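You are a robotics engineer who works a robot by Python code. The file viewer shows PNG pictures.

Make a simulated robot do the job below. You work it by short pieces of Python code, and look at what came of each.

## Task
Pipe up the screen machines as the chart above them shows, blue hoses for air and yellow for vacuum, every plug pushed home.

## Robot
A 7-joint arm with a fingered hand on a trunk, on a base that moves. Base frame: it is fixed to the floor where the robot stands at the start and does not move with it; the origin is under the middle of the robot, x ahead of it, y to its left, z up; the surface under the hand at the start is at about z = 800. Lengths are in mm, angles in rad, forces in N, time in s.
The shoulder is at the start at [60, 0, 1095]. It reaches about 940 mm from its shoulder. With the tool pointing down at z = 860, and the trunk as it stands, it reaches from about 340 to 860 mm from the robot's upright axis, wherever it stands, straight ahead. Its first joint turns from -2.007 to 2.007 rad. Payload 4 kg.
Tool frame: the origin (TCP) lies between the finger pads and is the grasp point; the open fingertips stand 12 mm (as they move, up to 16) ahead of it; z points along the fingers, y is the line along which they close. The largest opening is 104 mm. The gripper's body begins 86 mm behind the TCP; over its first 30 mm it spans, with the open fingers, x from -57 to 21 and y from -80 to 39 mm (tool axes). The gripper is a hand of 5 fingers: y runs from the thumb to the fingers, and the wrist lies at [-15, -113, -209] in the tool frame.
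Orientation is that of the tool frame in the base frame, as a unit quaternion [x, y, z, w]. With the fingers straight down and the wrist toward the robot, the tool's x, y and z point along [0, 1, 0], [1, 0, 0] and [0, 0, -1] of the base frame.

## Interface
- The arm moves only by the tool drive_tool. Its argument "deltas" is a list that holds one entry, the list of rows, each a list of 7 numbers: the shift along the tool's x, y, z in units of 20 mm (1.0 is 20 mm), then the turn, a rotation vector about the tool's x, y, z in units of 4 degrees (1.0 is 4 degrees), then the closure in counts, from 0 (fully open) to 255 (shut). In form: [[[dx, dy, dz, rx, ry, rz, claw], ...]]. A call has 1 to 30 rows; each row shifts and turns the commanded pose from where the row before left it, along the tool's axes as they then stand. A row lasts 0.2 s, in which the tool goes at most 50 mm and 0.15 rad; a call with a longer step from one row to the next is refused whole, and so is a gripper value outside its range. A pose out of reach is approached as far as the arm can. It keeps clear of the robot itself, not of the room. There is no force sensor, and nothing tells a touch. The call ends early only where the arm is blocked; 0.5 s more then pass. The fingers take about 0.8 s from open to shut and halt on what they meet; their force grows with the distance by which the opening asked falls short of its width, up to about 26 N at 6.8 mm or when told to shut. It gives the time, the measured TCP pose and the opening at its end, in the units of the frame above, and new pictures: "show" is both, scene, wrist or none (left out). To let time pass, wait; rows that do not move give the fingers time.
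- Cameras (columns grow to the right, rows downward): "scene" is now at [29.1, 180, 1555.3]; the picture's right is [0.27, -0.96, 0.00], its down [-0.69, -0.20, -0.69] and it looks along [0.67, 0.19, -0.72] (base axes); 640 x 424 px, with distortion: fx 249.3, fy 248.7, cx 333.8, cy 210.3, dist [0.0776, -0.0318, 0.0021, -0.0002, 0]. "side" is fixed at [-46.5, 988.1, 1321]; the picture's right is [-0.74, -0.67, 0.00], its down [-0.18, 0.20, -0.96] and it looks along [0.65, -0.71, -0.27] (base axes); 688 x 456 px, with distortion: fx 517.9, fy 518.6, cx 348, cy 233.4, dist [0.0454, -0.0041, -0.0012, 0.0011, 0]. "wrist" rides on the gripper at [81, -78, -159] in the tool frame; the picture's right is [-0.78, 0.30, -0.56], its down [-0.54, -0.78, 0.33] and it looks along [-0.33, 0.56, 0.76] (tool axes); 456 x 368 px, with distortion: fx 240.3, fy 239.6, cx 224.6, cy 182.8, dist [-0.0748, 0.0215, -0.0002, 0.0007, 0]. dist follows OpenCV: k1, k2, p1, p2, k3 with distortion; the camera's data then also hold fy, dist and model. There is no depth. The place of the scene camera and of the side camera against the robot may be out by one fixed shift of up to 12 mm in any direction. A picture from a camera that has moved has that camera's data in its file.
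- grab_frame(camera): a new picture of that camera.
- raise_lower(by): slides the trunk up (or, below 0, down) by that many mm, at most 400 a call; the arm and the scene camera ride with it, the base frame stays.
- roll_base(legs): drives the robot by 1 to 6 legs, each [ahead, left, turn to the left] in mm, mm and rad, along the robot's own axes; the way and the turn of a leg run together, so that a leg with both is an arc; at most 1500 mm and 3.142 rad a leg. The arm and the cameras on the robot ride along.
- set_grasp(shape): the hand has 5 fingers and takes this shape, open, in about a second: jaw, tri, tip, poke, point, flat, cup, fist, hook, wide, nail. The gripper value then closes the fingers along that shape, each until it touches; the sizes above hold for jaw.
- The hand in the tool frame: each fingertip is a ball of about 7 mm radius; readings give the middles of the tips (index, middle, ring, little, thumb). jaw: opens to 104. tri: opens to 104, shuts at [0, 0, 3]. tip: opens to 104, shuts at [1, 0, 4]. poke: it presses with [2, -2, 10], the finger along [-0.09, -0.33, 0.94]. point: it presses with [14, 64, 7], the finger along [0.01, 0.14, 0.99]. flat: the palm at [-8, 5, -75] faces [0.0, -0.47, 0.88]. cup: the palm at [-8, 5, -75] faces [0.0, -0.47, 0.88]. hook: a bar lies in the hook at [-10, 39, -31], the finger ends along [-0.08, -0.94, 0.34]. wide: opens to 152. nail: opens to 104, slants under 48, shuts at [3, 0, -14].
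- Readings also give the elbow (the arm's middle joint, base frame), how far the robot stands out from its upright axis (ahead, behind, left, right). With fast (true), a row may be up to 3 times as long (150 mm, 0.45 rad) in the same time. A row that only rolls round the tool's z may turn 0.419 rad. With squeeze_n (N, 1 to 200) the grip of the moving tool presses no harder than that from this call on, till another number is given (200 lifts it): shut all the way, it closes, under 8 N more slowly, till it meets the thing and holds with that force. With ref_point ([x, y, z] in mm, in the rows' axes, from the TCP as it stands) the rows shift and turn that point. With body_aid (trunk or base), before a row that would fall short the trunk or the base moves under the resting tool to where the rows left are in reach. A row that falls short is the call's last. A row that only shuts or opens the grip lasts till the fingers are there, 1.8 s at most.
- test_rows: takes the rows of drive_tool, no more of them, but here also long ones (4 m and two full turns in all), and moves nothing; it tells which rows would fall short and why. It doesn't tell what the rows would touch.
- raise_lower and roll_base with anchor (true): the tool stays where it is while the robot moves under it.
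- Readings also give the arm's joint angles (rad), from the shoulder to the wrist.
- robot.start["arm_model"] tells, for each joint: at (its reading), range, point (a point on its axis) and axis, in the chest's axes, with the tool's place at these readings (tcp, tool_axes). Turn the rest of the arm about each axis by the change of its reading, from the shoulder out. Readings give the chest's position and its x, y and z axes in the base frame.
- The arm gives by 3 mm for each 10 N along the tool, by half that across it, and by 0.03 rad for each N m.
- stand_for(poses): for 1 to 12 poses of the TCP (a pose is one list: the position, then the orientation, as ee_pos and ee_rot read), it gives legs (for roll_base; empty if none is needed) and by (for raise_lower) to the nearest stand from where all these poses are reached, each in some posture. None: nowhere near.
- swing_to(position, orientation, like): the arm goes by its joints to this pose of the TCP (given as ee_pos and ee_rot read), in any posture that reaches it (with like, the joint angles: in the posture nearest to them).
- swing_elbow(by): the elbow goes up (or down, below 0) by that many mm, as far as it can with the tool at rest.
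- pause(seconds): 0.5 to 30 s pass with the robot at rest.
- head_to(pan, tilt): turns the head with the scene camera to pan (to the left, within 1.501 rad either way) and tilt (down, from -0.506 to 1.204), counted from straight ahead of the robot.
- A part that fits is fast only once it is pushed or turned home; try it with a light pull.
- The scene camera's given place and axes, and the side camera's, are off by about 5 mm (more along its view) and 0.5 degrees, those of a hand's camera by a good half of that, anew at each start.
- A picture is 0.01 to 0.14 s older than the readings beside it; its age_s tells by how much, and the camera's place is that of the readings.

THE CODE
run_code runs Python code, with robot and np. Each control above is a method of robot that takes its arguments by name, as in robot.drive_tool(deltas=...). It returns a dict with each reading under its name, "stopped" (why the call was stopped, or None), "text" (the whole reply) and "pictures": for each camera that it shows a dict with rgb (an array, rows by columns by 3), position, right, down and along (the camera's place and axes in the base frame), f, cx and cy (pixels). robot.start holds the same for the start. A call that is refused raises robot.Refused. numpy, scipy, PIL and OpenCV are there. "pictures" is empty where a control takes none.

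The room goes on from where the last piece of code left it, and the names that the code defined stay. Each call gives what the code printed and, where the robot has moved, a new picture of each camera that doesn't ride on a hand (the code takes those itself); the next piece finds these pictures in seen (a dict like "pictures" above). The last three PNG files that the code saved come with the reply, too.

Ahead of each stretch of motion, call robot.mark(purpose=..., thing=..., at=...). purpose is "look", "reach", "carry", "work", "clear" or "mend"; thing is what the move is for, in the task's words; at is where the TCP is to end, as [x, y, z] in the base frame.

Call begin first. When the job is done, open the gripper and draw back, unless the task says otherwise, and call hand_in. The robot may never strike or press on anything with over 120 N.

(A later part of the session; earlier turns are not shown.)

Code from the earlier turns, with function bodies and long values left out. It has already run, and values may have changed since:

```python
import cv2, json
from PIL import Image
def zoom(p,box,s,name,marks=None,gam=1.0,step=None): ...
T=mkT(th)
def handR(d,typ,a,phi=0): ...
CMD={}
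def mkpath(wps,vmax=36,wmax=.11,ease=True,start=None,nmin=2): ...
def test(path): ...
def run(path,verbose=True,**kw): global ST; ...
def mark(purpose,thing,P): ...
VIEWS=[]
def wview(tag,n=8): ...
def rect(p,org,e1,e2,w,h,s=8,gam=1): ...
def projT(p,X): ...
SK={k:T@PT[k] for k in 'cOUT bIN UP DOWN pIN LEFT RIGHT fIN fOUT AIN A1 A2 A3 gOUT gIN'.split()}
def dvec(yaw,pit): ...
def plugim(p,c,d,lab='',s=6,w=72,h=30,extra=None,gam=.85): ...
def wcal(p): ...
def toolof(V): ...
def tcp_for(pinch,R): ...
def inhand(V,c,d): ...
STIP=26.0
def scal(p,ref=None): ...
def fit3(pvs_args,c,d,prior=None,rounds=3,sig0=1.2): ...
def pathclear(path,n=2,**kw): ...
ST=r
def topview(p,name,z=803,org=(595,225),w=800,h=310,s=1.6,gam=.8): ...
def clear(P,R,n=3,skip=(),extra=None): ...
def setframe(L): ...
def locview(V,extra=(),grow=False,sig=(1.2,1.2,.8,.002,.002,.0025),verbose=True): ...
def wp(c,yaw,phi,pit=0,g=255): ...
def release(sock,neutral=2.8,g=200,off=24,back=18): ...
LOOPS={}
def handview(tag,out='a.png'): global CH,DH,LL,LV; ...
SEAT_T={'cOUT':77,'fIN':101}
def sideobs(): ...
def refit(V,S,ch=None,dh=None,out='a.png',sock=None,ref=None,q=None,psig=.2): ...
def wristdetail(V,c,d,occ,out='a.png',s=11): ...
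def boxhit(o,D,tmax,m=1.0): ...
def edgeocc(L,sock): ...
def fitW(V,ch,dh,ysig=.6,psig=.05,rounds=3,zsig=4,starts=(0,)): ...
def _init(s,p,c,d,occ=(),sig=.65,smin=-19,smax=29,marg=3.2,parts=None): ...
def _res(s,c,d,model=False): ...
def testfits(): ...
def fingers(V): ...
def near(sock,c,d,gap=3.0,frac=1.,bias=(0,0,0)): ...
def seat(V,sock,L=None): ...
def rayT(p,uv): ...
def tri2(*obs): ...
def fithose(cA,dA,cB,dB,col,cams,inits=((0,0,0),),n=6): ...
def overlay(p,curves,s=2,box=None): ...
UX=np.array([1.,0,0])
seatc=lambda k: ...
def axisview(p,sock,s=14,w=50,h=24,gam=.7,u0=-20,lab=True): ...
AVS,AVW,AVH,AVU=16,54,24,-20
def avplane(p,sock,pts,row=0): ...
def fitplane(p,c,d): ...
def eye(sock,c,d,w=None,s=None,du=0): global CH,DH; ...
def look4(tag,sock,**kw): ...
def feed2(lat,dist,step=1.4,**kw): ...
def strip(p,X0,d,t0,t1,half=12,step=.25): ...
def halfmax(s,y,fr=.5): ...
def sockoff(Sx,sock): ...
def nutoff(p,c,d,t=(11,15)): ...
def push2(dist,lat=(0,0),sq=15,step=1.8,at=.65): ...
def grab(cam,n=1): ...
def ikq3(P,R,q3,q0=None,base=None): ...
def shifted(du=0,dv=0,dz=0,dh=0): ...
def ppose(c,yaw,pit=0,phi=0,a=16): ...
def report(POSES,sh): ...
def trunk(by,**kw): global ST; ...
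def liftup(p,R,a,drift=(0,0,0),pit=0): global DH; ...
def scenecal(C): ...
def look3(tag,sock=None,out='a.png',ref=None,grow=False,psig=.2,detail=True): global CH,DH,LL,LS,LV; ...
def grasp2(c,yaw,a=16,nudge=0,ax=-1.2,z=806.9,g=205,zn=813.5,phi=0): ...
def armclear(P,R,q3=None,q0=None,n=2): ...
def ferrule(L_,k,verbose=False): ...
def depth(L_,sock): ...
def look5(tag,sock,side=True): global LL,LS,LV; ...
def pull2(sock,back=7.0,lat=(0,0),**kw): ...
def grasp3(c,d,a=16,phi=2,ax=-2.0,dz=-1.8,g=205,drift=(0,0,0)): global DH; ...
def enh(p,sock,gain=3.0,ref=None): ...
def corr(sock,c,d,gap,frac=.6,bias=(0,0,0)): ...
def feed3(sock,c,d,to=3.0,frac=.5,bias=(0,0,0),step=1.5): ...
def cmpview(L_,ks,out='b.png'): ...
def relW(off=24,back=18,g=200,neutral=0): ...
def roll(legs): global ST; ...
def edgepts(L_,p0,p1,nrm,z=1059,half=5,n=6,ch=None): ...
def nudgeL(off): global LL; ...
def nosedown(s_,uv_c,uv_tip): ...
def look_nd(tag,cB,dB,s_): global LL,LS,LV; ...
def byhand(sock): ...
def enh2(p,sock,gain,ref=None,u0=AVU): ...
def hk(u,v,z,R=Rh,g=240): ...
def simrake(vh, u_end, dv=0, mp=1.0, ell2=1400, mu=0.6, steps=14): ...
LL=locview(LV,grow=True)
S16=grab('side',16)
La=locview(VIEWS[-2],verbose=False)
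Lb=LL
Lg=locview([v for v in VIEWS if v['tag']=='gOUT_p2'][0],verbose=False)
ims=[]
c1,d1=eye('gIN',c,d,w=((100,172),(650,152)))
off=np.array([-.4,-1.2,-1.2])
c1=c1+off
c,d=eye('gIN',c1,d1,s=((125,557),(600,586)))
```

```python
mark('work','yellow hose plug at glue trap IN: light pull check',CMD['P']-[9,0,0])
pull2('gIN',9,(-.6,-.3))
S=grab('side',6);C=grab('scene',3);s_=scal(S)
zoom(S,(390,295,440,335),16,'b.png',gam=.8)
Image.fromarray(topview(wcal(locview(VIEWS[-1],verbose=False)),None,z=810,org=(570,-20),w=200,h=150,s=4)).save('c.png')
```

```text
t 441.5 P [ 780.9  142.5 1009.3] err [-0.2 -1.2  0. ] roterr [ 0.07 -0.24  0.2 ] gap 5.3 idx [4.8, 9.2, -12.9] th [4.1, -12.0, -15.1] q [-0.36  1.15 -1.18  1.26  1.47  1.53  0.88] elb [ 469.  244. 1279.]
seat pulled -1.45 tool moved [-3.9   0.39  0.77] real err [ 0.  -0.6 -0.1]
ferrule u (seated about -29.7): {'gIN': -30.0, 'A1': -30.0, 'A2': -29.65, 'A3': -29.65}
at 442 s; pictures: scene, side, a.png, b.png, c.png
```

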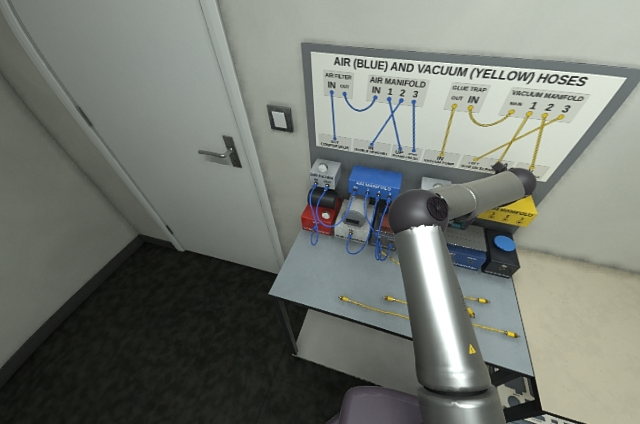

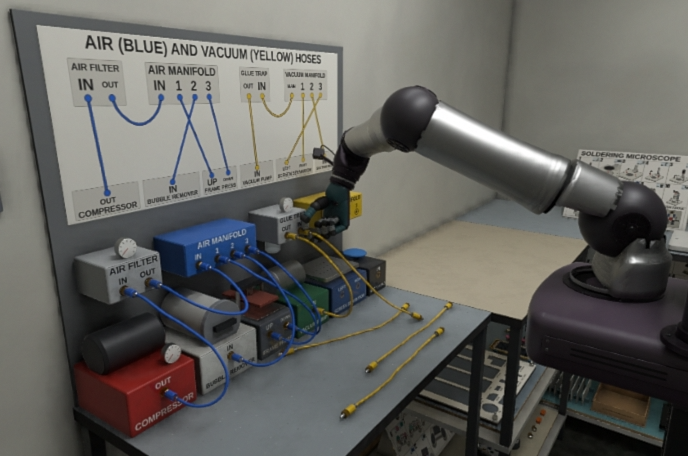

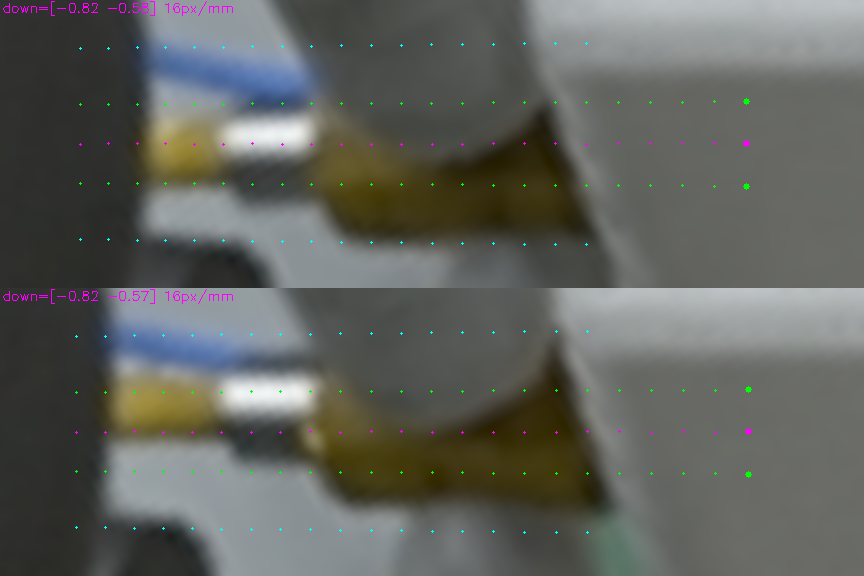

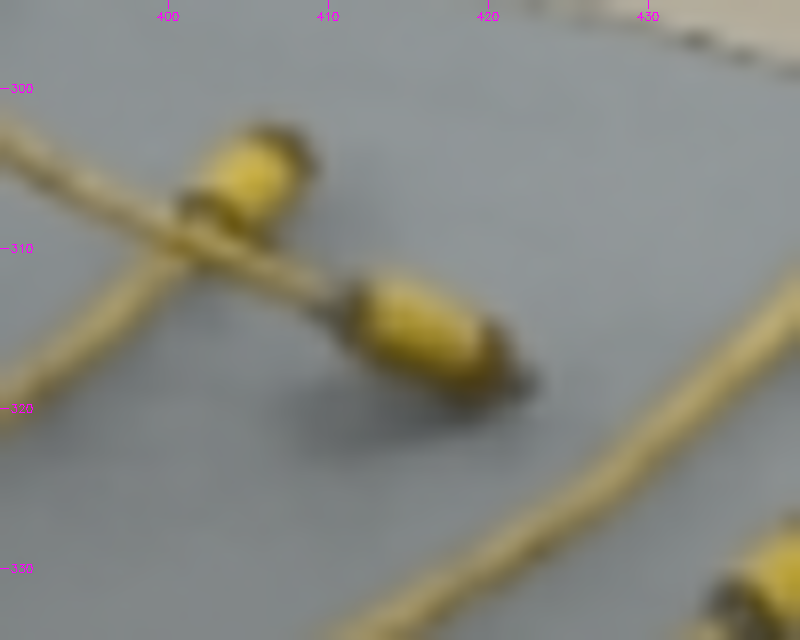

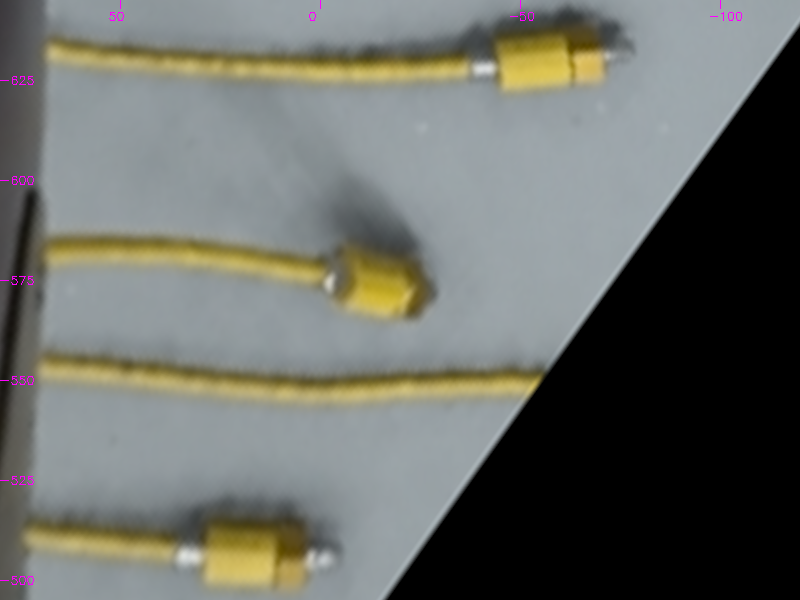

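```python
La=LL;P1=CMD['P'].copy();R1=CMD['R']
run([(P1-[1.8,0,0],R1,255),(P1-[3.6,0,0],R1,255)])
V=wview('pull',2);b,Lb,cb,db=seat(V,'gIN');print('real err',np.round(toolof(Lb)[0]-CMD['P'],1));depth(Lb,'gIN')
S=grab('side',6);s_=scal(S)
c,d=nosedown(s_,(415.3,314.6),(421.8,318.4))
q=wcal(Lb);c,d,sd_,e=fit3([(q,[]),(s_,[])],c,d,prior=lambda c,d:[((c+d*23.5)[2]-802.7)/1.],rounds=5,sig0=3)
print(np.round(c,1),np.round(np.degrees([np.arctan2(d[1],d[0]),np.arcsin(d[2])]),1),e)
Image.fromarray(np.hstack([plugim(q,c,d,s=6,w=80,h=50),plugim(s_,c,d,s=6,w=80,h=50)])).save('a.png')
```

```text
t 442.6 P [ 779.2  142.9 1009.3] err [ 1.7 -0.7  0. ] roterr [ 0.02 -0.13  0.25] gap 4.5 idx [6.2, 10.6, -11.8] th [6.1, -11.3, -14.8] q [-0.37  1.14 -1.18  1.27  1.47  1.53  0.88] elb [ 469.  247. 1279.]
real err [ 1.  -0.2  0.2]
ferrule u (seated about -29.7): {'gIN': -30.2, 'bIN': -29.7, 'A1': -29.5, 'A2': -29.25, 'A3': -29.4}
[575.5  -9.9 816.4] [-117.2  -35.7]
[578.   -8.7 817.6] [-115.3  -39.4]
[577.6 -10.1 813.6] [-122.7  -30.4] [6.6, 3.8]
at 443 s; pictures: scene, side, a.png
```

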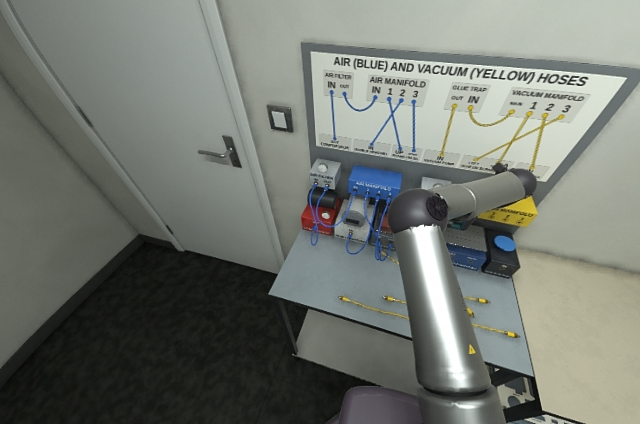

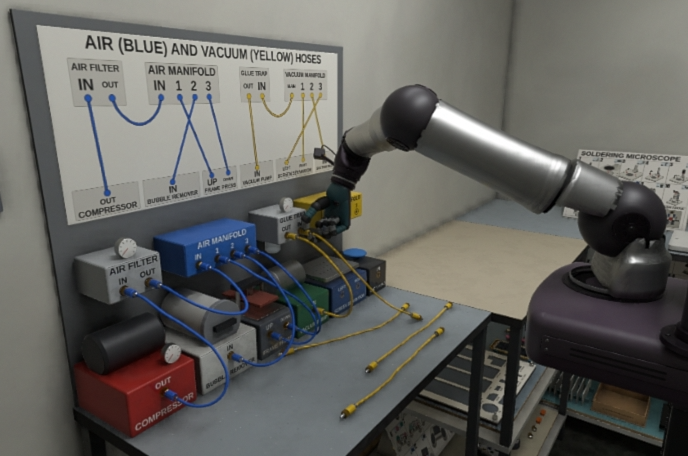

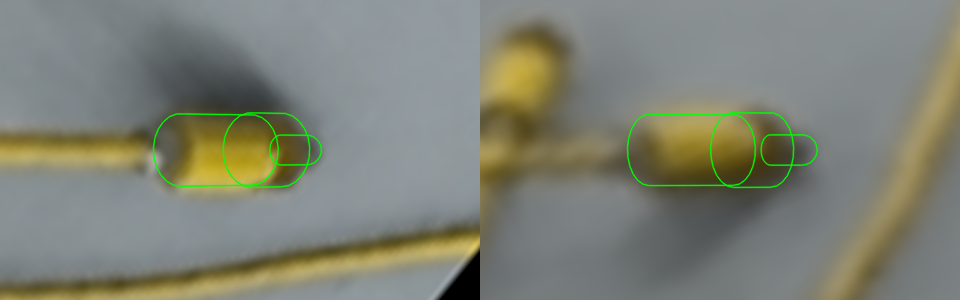

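```python
SEAT_T['gIN']=ST['time']
cB,dB=np.array([577.3,-9.8,815]),dvec(np.radians(-121),np.radians(-33))
hb=fithose(seatc('gIN'),UX,cB,dB,'Y',[s_,q],inits=((0,0,0),));print(np.round(hb[::6]));LOOPS['Y2']=(hb[:54],2.5)
Rg=handR(dB,'A',16,5);Pg=tcp_for(cB-dB*1.5,Rg);Ph=Pg-Rg[:,2]*16+[0,0,16]-Rg[:,1]*3
print(clear(Pg,Rg,4,extra=LOOPS),armclear(Pg,Rg))
W=relW(neutral=1.5);W[1]=(W[1][0]+[0,0,8],W[1][1],200)
Rm=handR(dvec(np.radians(-55),np.radians(-14)),'A',16,36)
def mk(start):
    path=mkpath(W+[((668,20,1010),Rm,200),(Ph+[6,-14,50],Rg,205),(Ph,Rg,205)],vmax=36,wmax=.125,start=start)
    return [(p,r,200 if i<len(path)-6 else 205) for i,(p,r,g) in enumerate(path)]
path=mk((CMD['P']+[1.5,0,0],CMD['R'],200))
print(len(path),pathclear(path,4,extra=LOOPS),pathclear(path[3:],3,extra=LOOPS),min(armclear(p[0],p[1])[0] for p in path));t=test(path+[(Pg,Rg,205)]);print(t)
```

```text
[[ 767.  133. 1015.]
 [ 764.  131. 1000.]
 [ 758.  126.  984.]
 [ 726.  116.  972.]
 [ 688.  104.  949.]
 [ 654.   82.  909.]
 [ 629.   60.  872.]
 [ 612.   44.  851.]
 [ 602.   31.  839.]
 [ 594.   17.  833.]]
[(5.8, 'iTip', 'table'), (7.1, 'rDIP', 'Y2'), (9.0, 'thTip', 'table'), (9.6, 'iDIP', 'table')] [(108.1, 'plate'), (118.1, 'VM')]
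23 [(7.9, 'iTip', 'Y2', 0), (18.1, 'iTip', 'Y2', 1), (30.9, 'iTip', 'Y2', 22), (32.7, 'iTip', 'Y2', 2)] [(30.9, 'iTip', 'Y2', 19), (36.8, 'iTip', 'Y2', 18), (48.2, 'iTip', 'Y2', 0)] (117.1, 'VM')
every row is in reach
fingertips at the last pose, as now bent (base frame): [[565.0, 66.0, 810.0], [572.0, 62.0, 860.0], [579.0, 74.0, 872.0], [585.0, 82.0, 879.0], [583.0, 56.0, 815.0]]
at 443 s; pictures: scene, side
```

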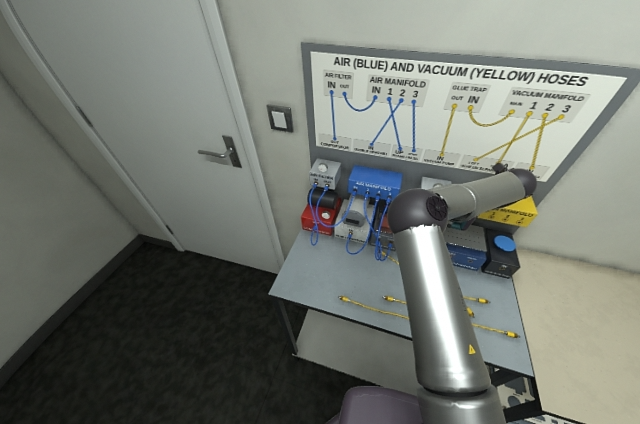

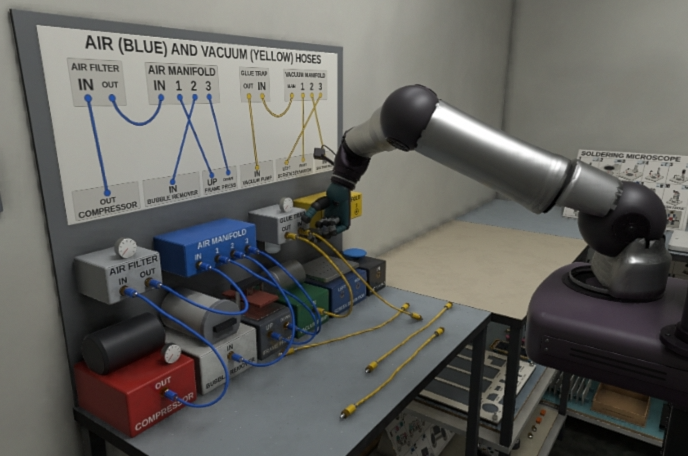

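```python
mark('clear','let go of the plug in glue trap IN',CMD['P']+[-20,-25,15])
release('gIN',neutral=1.5)
V=wview('gIN_rel',3);Lr=locview(V,verbose=False);depth(Lr,'gIN')
path=mk(None)
mark('reach','free plug of the yellow hose from glue trap IN',Pg)
run(path);S=grab('side',4);c,d=look_nd('hoverY2L',cB,dB,s_)
Image.fromarray(np.vstack([axisview(wcal(Lr),k,s=AVS,w=AVW,h=18,gam=.7,u0=AVU) for k in('gOUT','gIN')])).save('c.png')
```

```text
ferrule u (seated about -29.7): {'gIN': -30.55, 'A1': -29.95, 'A2': -29.85, 'A3': -30.0}
t 449.5 P [581.9  -9.2 833.3] err [ 1.3 -0.8 -0.7] roterr [-0.13 -0.4  -0.04] gap 20.9 idx [2.8, 17.4, -14.3] th [1.9, -17.8, -15.0] q [-0.13  1.34 -1.02  1.45  1.15  1.69  2.49] elb [ 509.  180. 1214.]
loc hoverY2L specks 20 matched 15 shift [ 0.29  0.3  -0.69] [ 0.    0.07 -0.15] rms px 0.42
   offset [-0.24 -0.34 -0.7 ]
[578.5  -8.5 814.3] [-124.3  -29.2] [0.08 0.13 0.13 0.01 0.01] [4.6, 4.1] tip [567.  -25.4 802.8]
at 449 s; pictures: scene, side, a.png, b.png, c.png
```

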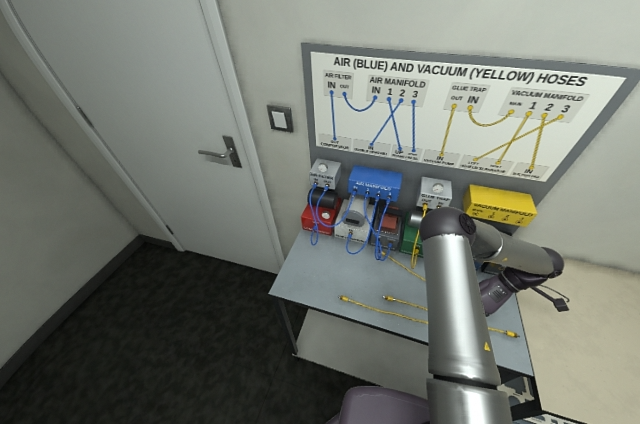

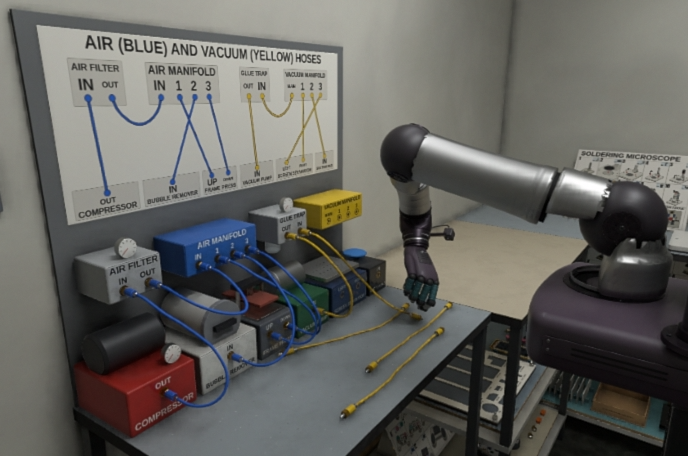

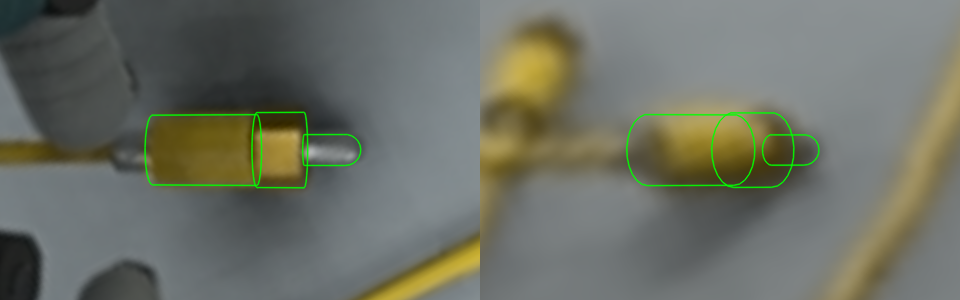

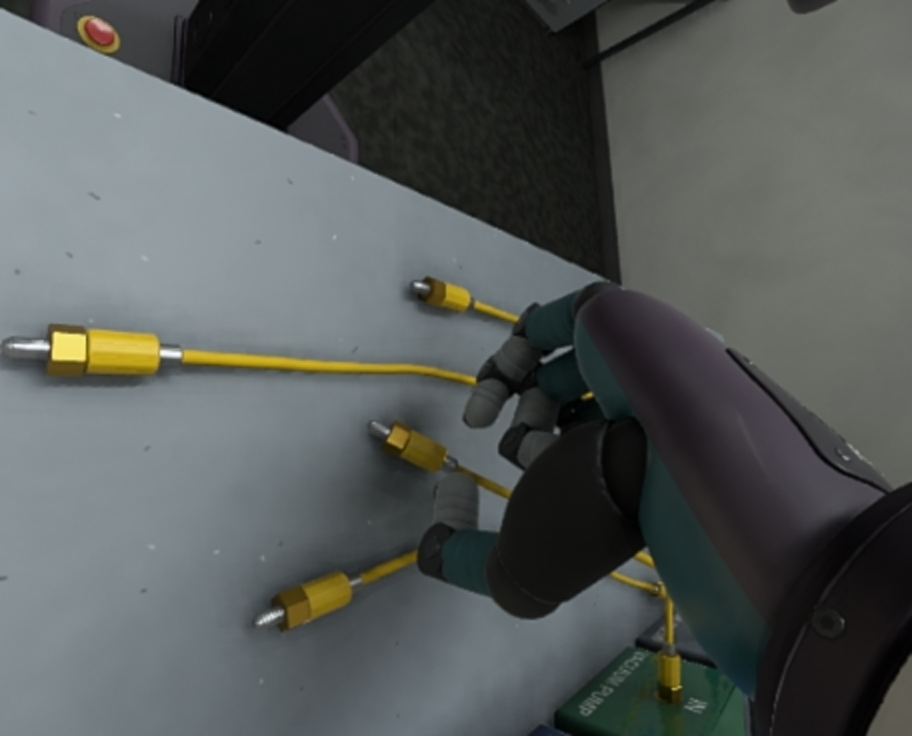

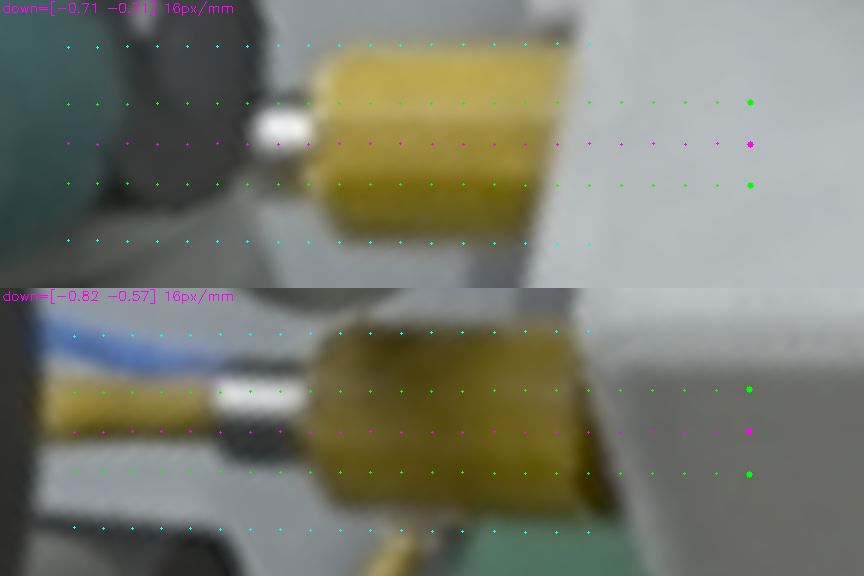

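```python
p,R=grasp3(c,dvec(np.radians(-124),np.radians(-30.5)),phi=3,dz=-1.0)
mark('carry','yellow hose plug to vacuum manifold MAIN',SK['MAIN']-[30,-12,8])
liftup(p,R,16,drift=(5,1,0));c,d=handview('holdY2L')
```

```text
[(3.8, 'rDIP', 'Y2', 5), (5.9, 'rDIP', 'Y2', 4), (10.4, 'rDIP', 'Y2', 3)]
every row is in reach
fingertips at the last pose, as now bent (base frame): [[5
t 452.4 P [581.6  -3.  801.9] err [-1.  -0.7 -0.8] roterr [ 0.2  -0.43  0.24] gap 6.9 idx [3.3, 9.8, -13.1] th [3.0, -12.7, -14.1] q [-0.13  1.4  -0.98  1.41  1.17  1.67  2.56] elb [ 510.  177. 1199.]
t 453.8 P [588.4  -1.3 833.7] err [ 0.8 -0.   2. ] roterr [ 0.2  -0.43  0.24] gap 6.9 idx [4.5, 10.0, -14.0] th [3.0, -12.7, -14.1] q [-0.15  1.34 -1.02  1.42  1.14  1.72  2.58] elb [ 505.  179. 1212.]
inhand [  2.7  -1.3 -11.5] [ 0.958 -0.075  0.276] [5.6] mid [  3.8  -1.3 -14. ] apart 22.7
at 454 s; pictures: scene, side, a.png
```

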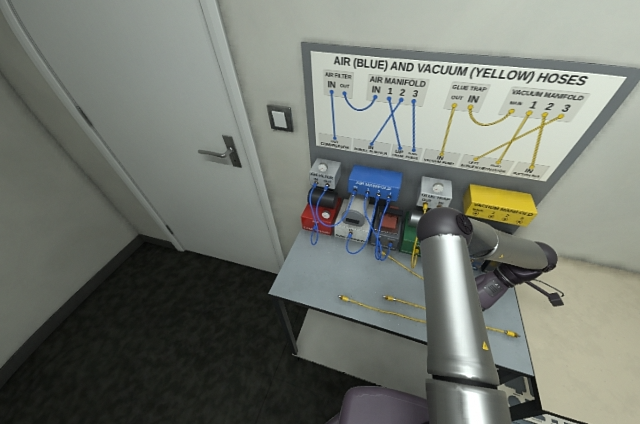

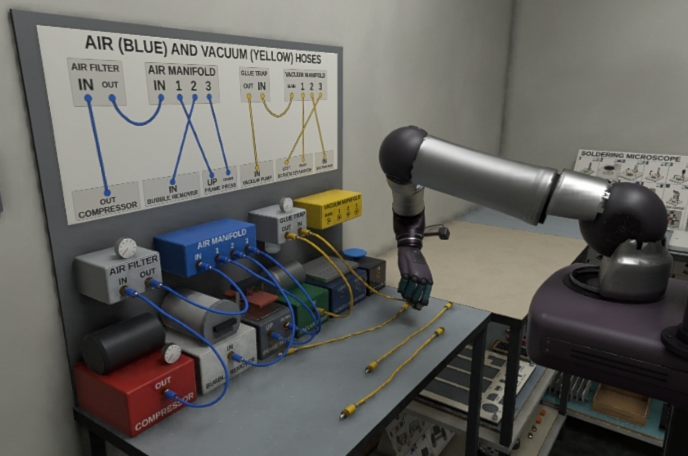

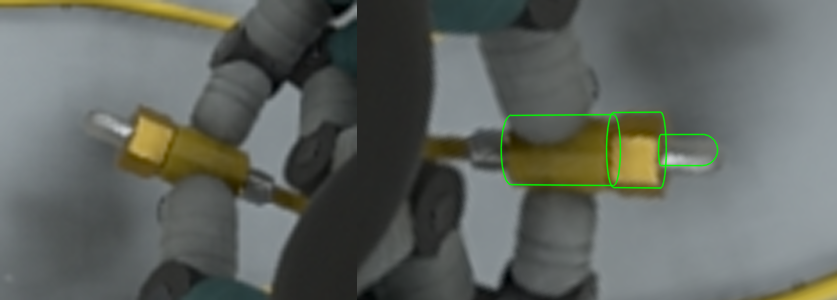

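```python
DH=np.array([.96,-.045,.276]);DH/=np.linalg.norm(DH)
LOOPS.pop('Y2',None)
sk=SK['MAIN']
W=[wp((612,-22,900),-94,18,-14),wp((660,-16,965),-48,42,-4),wp((706,12,1004),-10,58),wp(sk-[STIP+14,0,0],0,62)]
path=mkpath(W,vmax=28,wmax=.125);print(len(path),pathclear(path,4,extra=LOOPS),min(armclear(p[0],p[1])[0] for p in path));t=test(path);print(t)
Pl,Rl=toolof(LL);q=wcal(LL)
def camat(P,R):
    Q=R@Rl.T;p=dict(q);p['position']=T.T@(P+Q@(T@q['position']-Pl))
    for k in('right','down','along'): p[k]=T.T@Q@T@np.array(q[k])
    return p
for i,(p_,r_,g_) in enumerate(path):
    if i>10:
        pc=camat(p_,r_);print(i,np.round(p_),np.round(T@pc['position']),np.round(projT(pc,np.array([SK[k] for k in('MAIN','V1','V2','V3','LEFT','RIGHT','sIN')]))).astype(int).tolist())
```

```text
21 [(29.8, 'thIP', 'VM', 20), (38.5, 'thIP', 'VM', 19), (40.4, 'iTip', 'table', 0), (50.0, 'iTip', 'table', 1)] (97.4, 'VM')
every row is in reach
fingertips at the last pose, as now bent (base frame): [[751.0, 113.0, 1009.0], [731.0, 83.0, 1037.0], [714.0, 80.0, 1042.0], [701.0, 77.0, 1043.0], [749.0, 123.0, 1029.0]]
11 [664. -12. 954.] [ 654.  -92. 1131.] [[66, 415], [19, 368], [-29, 318], [-84, 263], [183, 265], [156, 220], [114, 149]]
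12 [671.  -9. 962.] [ 663.  -96. 1136.] [[65, 374], [27, 325], [-12, 273], [-55, 215], [181, 250], [161, 204], [128, 129]]
13 [676.  -4. 970.] [ 673.  -98. 1140.] [[64, 337], [34, 288], [3, 234], [-31, 173], [181, 234], [166, 187], [143, 110]]
14 [682.   1. 977.] [ 684.  -99. 1144.] [[66, 303], [43, 252], [19, 196], [-7, 132], [181, 219], [173, 171], [160, 91]]
15 [689.   8. 984.] [ 696.  -98. 1147.] [[72, 272], [56, 219], [40, 161], [23, 94], [185, 204], [183, 155], [180, 74]]
16 [697.  15. 990.] [ 711.  -96. 1150.] [[83, 243], [76, 189], [68, 130], [61, 60], [193, 190], [197, 142], [205, 60]]
17 [709.  21. 997.] [ 730.  -93. 1153.] [[102, 219], [103, 165], [105, 105], [109, 34], [204, 178], [215, 131], [234, 50]]
18 [ 734.   29. 1004.] [ 766.  -90. 1155.] [[141, 208], [153, 155], [166, 96], [183, 25], [223, 172], [240, 126], [271, 47]]
19 [ 751.   33. 1007.] [ 789.  -87. 1156.] [[168, 207], [186, 156], [207, 98], [232, 30], [236, 170], [257, 127], [294, 50]]
20 [ 760.   35. 1009.] [ 801.  -85. 1157.] [[182, 207], [203, 157], [227, 101], [256, 34], [242, 170], [265, 127], [305, 52]]
at 454 s; pictures: scene, side
```

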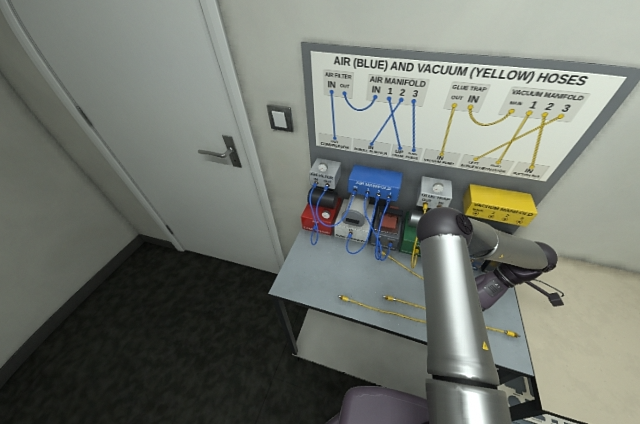

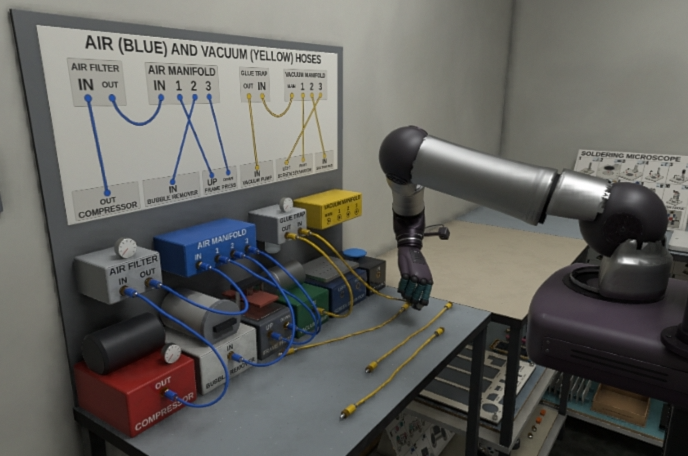

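```python
Wm=path[16]
pa=mkpath(W[:2]+[Wm],vmax=28,wmax=.125)
run(pa,squeeze_n=12)
LV=wview('vm_view',8);LL=locview(LV,grow=True);QV=wcal(LL);LVM=LL
ims=[]
for k in('MAIN','V1','V2','V3'):
    im=rect(QV,SK[k],(0,-1,0),(0,0,-1),24,24,11,.8).copy();cv2.drawMarker(im,(132,132),(255,0,255),0,16,1);ims.append(im)
ims2=[]
for k in('gIN','LEFT','RIGHT','sIN'):
    im=rect(QV,SK[k],(0,-1,0),(0,0,-1),24,24,11,.8).copy();cv2.drawMarker(im,(132,132),(255,0,255),0,16,1);ims2.append(im)
Image.fromarray(np.vstack([np.hstack(ims),np.hstack(ims2)])).save('a.png')
Image.fromarray(cv2.resize(LV['rgb'],None,fx=2,fy=2,interpolation=cv2.INTER_CUBIC)).save('b.png');depth(LL,'gIN')
```

```text
t 457.8 P [695.2  14.8 991.6] err [-2.2 -0.   1.1] roterr [ 0.26 -0.08 -0.03] gap 5.6 idx [5.5, 8.0, -14.3] th [2.6, -12.0, -14.0] q [-0.25  0.89 -1.02  1.63  1.2   1.21  0.96] elb [ 434.  197. 1356.]
loc vm_view specks 17 matched 14 shift [ 0.21 -0.08  0.2 ] [ 0.    0.01 -0.03] rms px 0.14
   offset [-0.48 -0.53  0.12]
ferrule u (seated about -29.7): {'UP': -28.95, 'DOWN': -28.7}
at 458 s; pictures: scene, side, a.png, b.png
```

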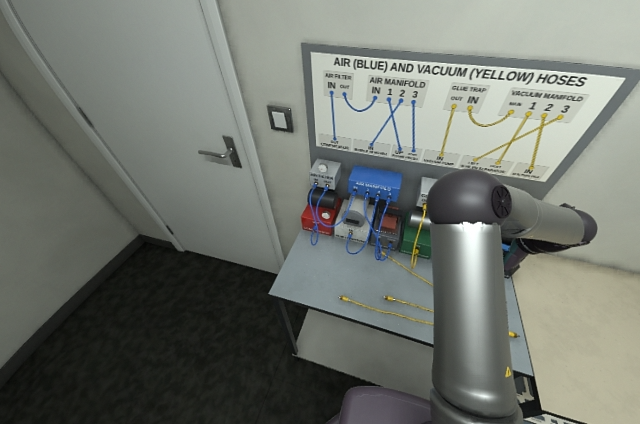

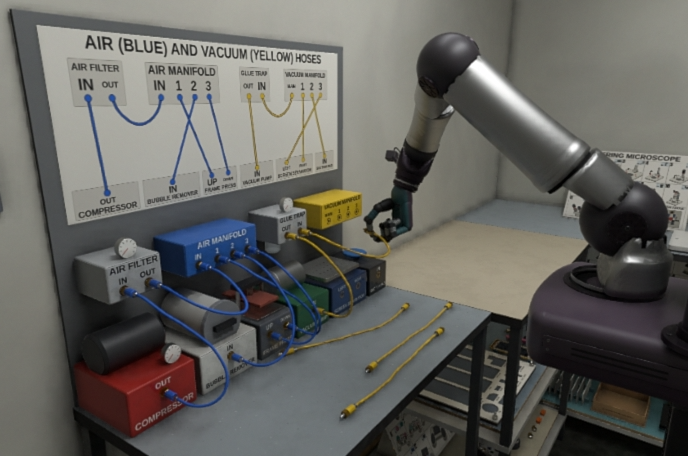

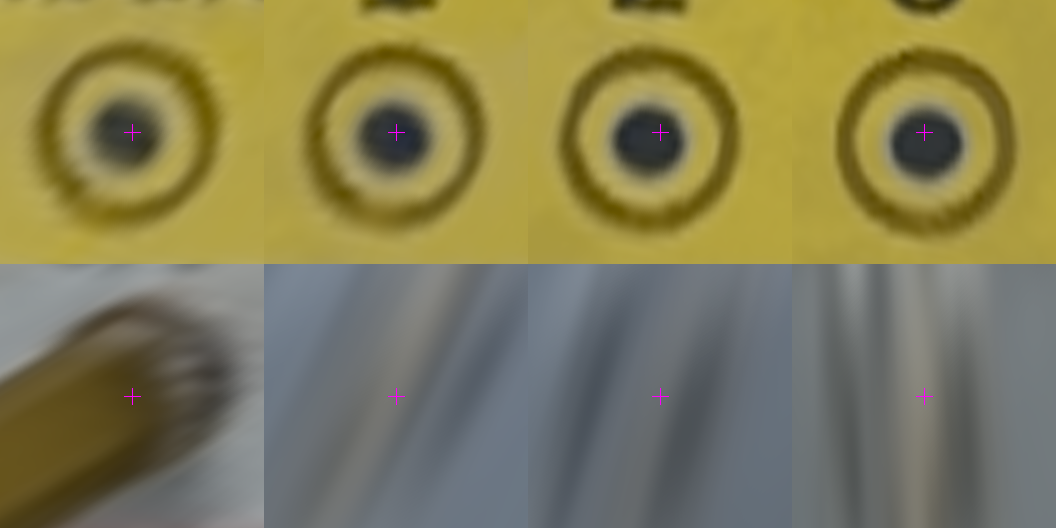

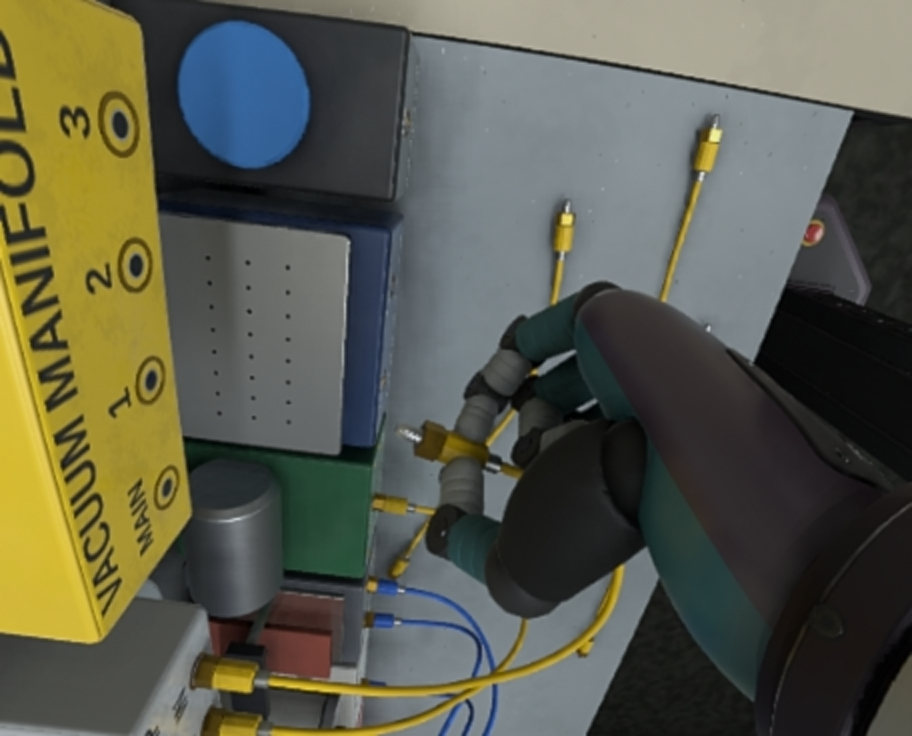

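```python
for k,(u_,v_) in dict(MAIN=(799.2,25.15),V1=(799.05,-18.85),V2=(798.9,-56.85),V3=(798.75,-94.8)).items(): SK[k]=np.array([u_,v_,1015.2])
print({k:np.round(SK[k],2).tolist() for k in SK})
ims=[];ims2=[]
for k in('pIN','LEFT','RIGHT','sIN'):
    for Q_,o in((QV,ims),):
        im=rect(Q_,SK[k],(0,-1,0),(-1,0,0),24,24,11,.6).copy()
        for dv_ in(-8.3,0,8.3): cv2.drawMarker(im,(int(132+dv_*11),132),(255,0,255),0,8,1)
        o.append(im)
for k in('pIN','LEFT','RIGHT','sIN'):
    im=rect(scal(S16 if False else grab('side',12)),SK[k],(0,-1,0),(0,0,-1),24,24,11,.6).copy();cv2.drawMarker(im,(132,132),(255,0,255),0,16,1);ims2.append(im)
Image.fromarray(np.vstack([np.hstack(ims),np.hstack(ims2)])).save('a.png')
```

```text
{'cOUT': [739.47, 548.73, 850.07], 'bIN': [739.61, 406.78, 850.07], 'UP': [739.72, 302.91, 850.07], 'DOWN': [739.76, 254.86, 850.07], 'pIN': [739.86, 160.97, 850.07], 'LEFT': [739.96, 53.14, 850.07], 'RIGHT': [740.03, -15.73, 850.07], 'fIN': [799.04, 560.66, 1015.18], 'fOUT': [799.08, 516.48, 1015.18], 'AIN': [799.19, 414.63, 1015.18], 'A1': [799.23, 370.66, 1015.18], 'A2': [799.27, 332.7, 1015.18], 'A3': [799.3, 294.74, 1015.18], 'gOUT': [799.42, 176.72, 1015.18], 'gIN': [799.47, 132.69, 1015.18], 'MAIN': [799.2, 25.15, 1015.2], 'V1': [799.05, -18.85, 1015.2], 'V2': [798.9, -56.85, 1015.2], 'V3': [798.75, -94.8, 1015.2], 'sIN': [740.13, -111.8, 850.07]}
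at 458 s; pictures: a.png
```

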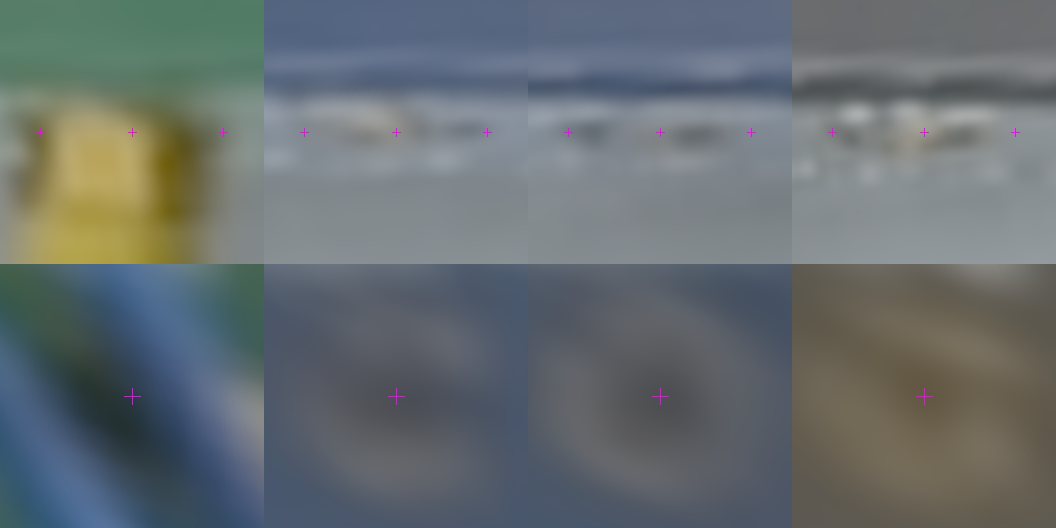

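```python
SK['LEFT']=np.array([739.8,53.0,850.07]);SK['RIGHT']=np.array([739.7,-15.1,850.07]);SK['sIN']=np.array([739.6,-110.9,850.07])
for k in('MAIN','V1','V2','V3'): SK[k][0]+=.15
Sref=grab('side',12)
ft=np.array(ST['fingertips'])[[0,4]];m=ft.mean(0)
c,d,sd_,e=fitW(LL,np.array([m[0]-.5,m[1],m[2]+2.5]),DH,rounds=4);ch_,dh_=inhand(LL,c,d);print(np.round(ch_,1),np.round(dh_,3),e)
Image.fromarray(plugim(wcal(LL),c,d,s=8,w=80,h=40,gam=.75)).save('a.png')
```

```text
[  4.4  -1.9 -12.2] [ 0.958 -0.079  0.275] [8.6]
at 458 s; pictures: a.png
```

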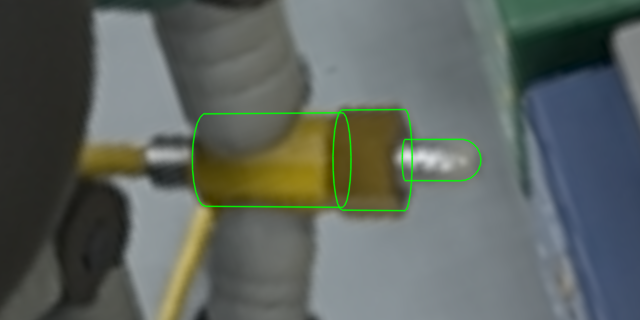

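```python
CH=ch_;DH=np.array([.975,-.05,.21]);DH/=np.linalg.norm(DH)
sk=SK['MAIN'];setframe(LL)
path=mkpath([wp((730,22,1012),-2,61),wp(sk-[STIP+14,0,0],0,62)],vmax=20,wmax=.1);print(len(path),pathclear(path,3,extra=LOOPS));t=test(path);print(t[:30])
if t.startswith('every') and pathclear(path,1,extra=LOOPS)[0][0]>5:
    run(path);c,d=look4('MAIN_14','MAIN',grow=True);depth(LL,'MAIN')
    S16=grab('side',16);Image.fromarray(np.vstack([enh(S16,'MAIN',3.0),enh(S16,'MAIN',3.0,Sref)])).save('b.png')
```

```text
7 [(30.9, 'thIP', 'VM', 6), (37.0, 'thIP', 'VM', 5), (49.5, 'thIP', 'VM', 4)]
every row is in reach
fingerti
t 459.8 P [ 759.1   36.6 1007.2] err [ 1.7  0.9 -0.5] roterr [ 0.02 -0.22  0.29] gap 5.6 idx [5.5, 8.0, -14.3] th [2.6, -12.0, -14.0] q [-0.05  1.03 -0.88  1.2   1.18  1.47  0.88] elb [ 470.  145. 1313.]
loc MAIN_14 specks 11 matched 10 shift [-0.46 -0.34 -0.72] [-0.01 -0.05 -0.1 ] rms px 0.17
   offset [ 0.6  -0.59 -0.68]
wrist inhand [  4.3  -1.9 -11.7] [ 0.977 -0.041  0.208] tip [-12.4   1.1  -0.3] yaw,pit [-0.2 -0.1]
both inhand [  4.2  -2.  -11.8] [ 0.974 -0.03   0.223] tip [-12.5   1.2  -0.6] yaw,pit [ 0.3 -1.1]
sd [0.2  0.22 0.19 0.01 0.01] [8.6, 3.8] tips apart 20.2 mid [  4.   -2.  -14.2]
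real err [ 1.7  0.7 -0.1]
ferrule u (seated about -29.7): {'cOUT': -27.2, 'A3': -28.6, 'DOWN': -28.55}
at 460 s; pictures: scene, side, c.png, a.png, b.png
```

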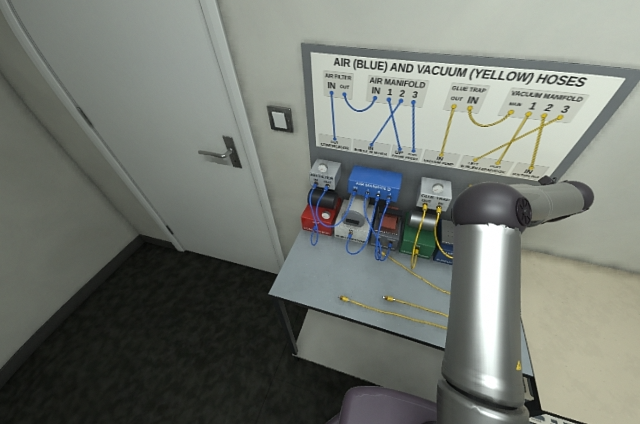

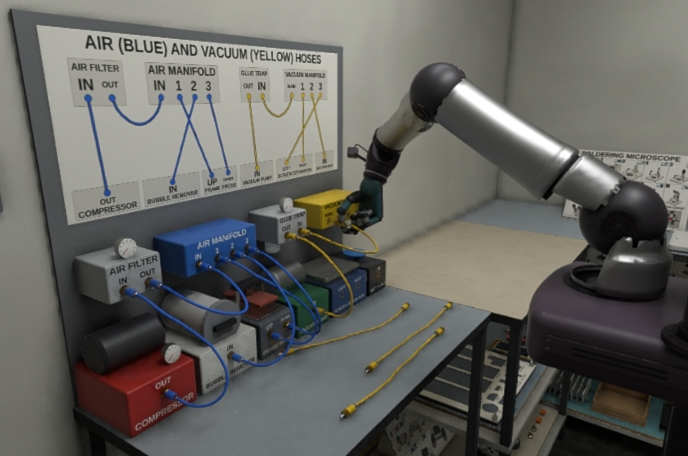

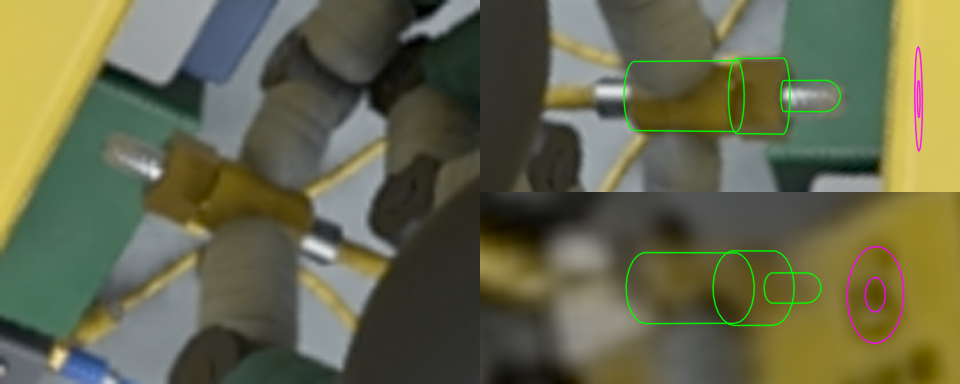

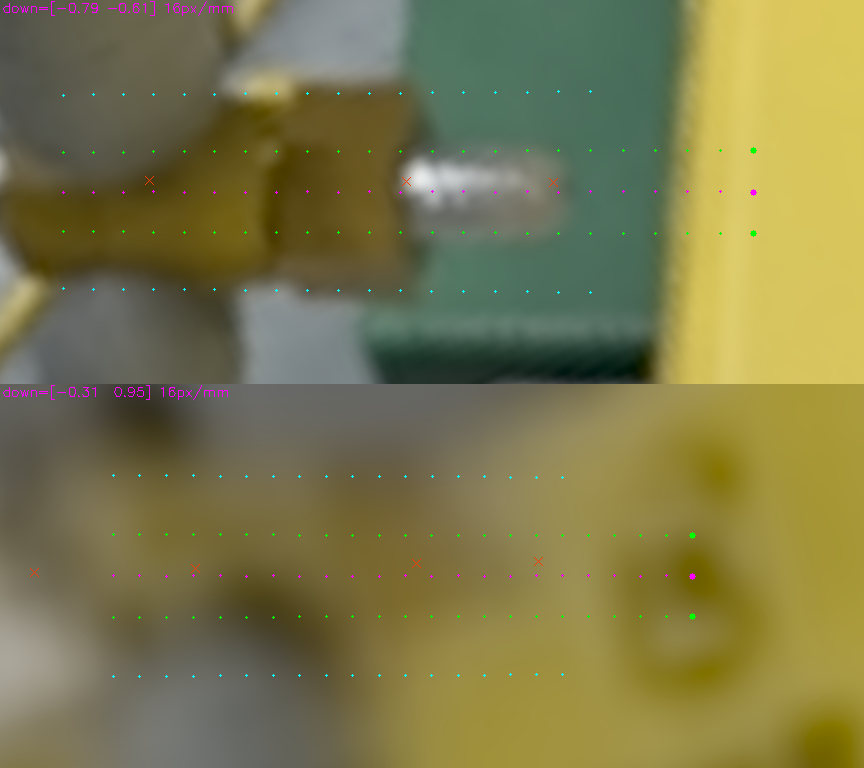

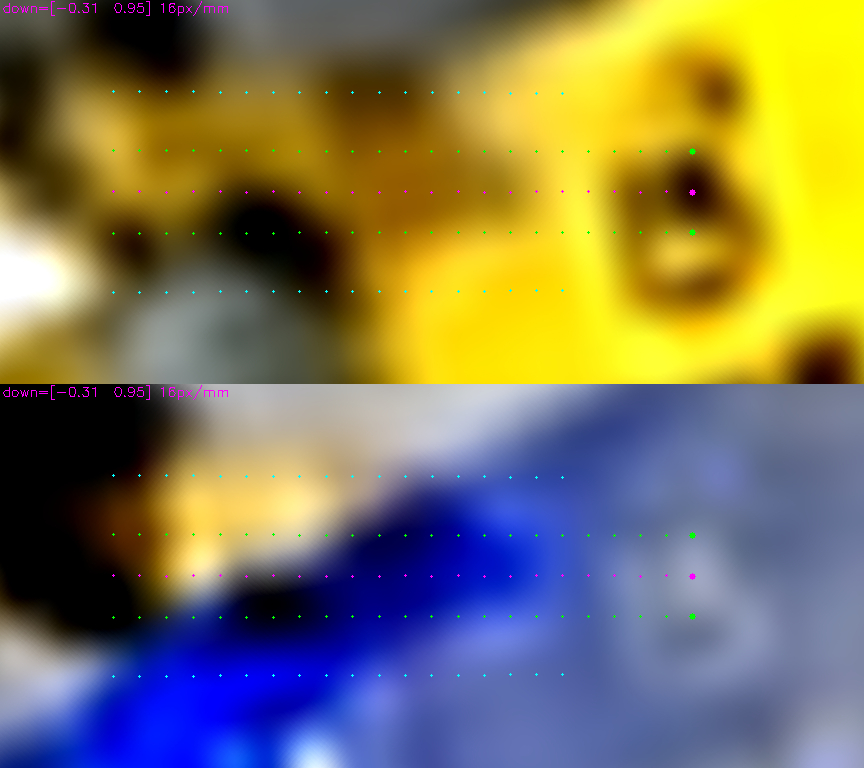

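```python
yel=lambda a:a[...,0]-a[...,2]
def vmedges(L_):
    print(L_['tag'],np.round(T@wcal(L_)['position'],1));print('  left',edgepts(L_,(804,52),(880,52),(0,1),ch=yel));print('  right',edgepts(L_,(804,-122),(880,-122),(0,1),ch=yel));print('  front',edgepts(L_,(800,-115),(800,45),(1,0),ch=yel))
vmedges(LVM);vmedges(LL)
print('  trap right',edgepts(LL,(806,107),(880,107),(0,1)))
ims=[axisview(wcal(LL),k,s=AVS,w=AVW,h=18,gam=.7,u0=AVU) for k in('gIN','gOUT')]+[axisview(QV,k,s=AVS,w=AVW,h=18,gam=.7,u0=AVU) for k in('gIN',)]
Image.fromarray(np.vstack(ims)).save('a.png')
Image.fromarray(cv2.resize(LV['rgb'],None,fx=2,fy=2,interpolation=cv2.INTER_CUBIC)).save('b.png')
```

```text
vm_view [ 709.6  -97.4 1150.7]
  left [(804, 52.2), (819, 52.5)]
  right []
  front [(-19, 796.3), (13, 797.4), (45, 796.8)]
MAIN_14 [ 811.4  -80.9 1154.1]
  left [(804, 53.3), (819, 53.2), (834, 53.0), (850, 53.0), (865, 53.0), (880, 52.8)]
  right []
  front [(-83, 799.8), (-51, 800.0), (-19, 800.0), (13, 800.0), (45, 800.1)]
  trap right [(806, 105.5), (821, 105.9), (836, 105.9), (850, 105.6), (865, 106.0), (880, 108.6)]
at 460 s; pictures: a.png, b.png
```

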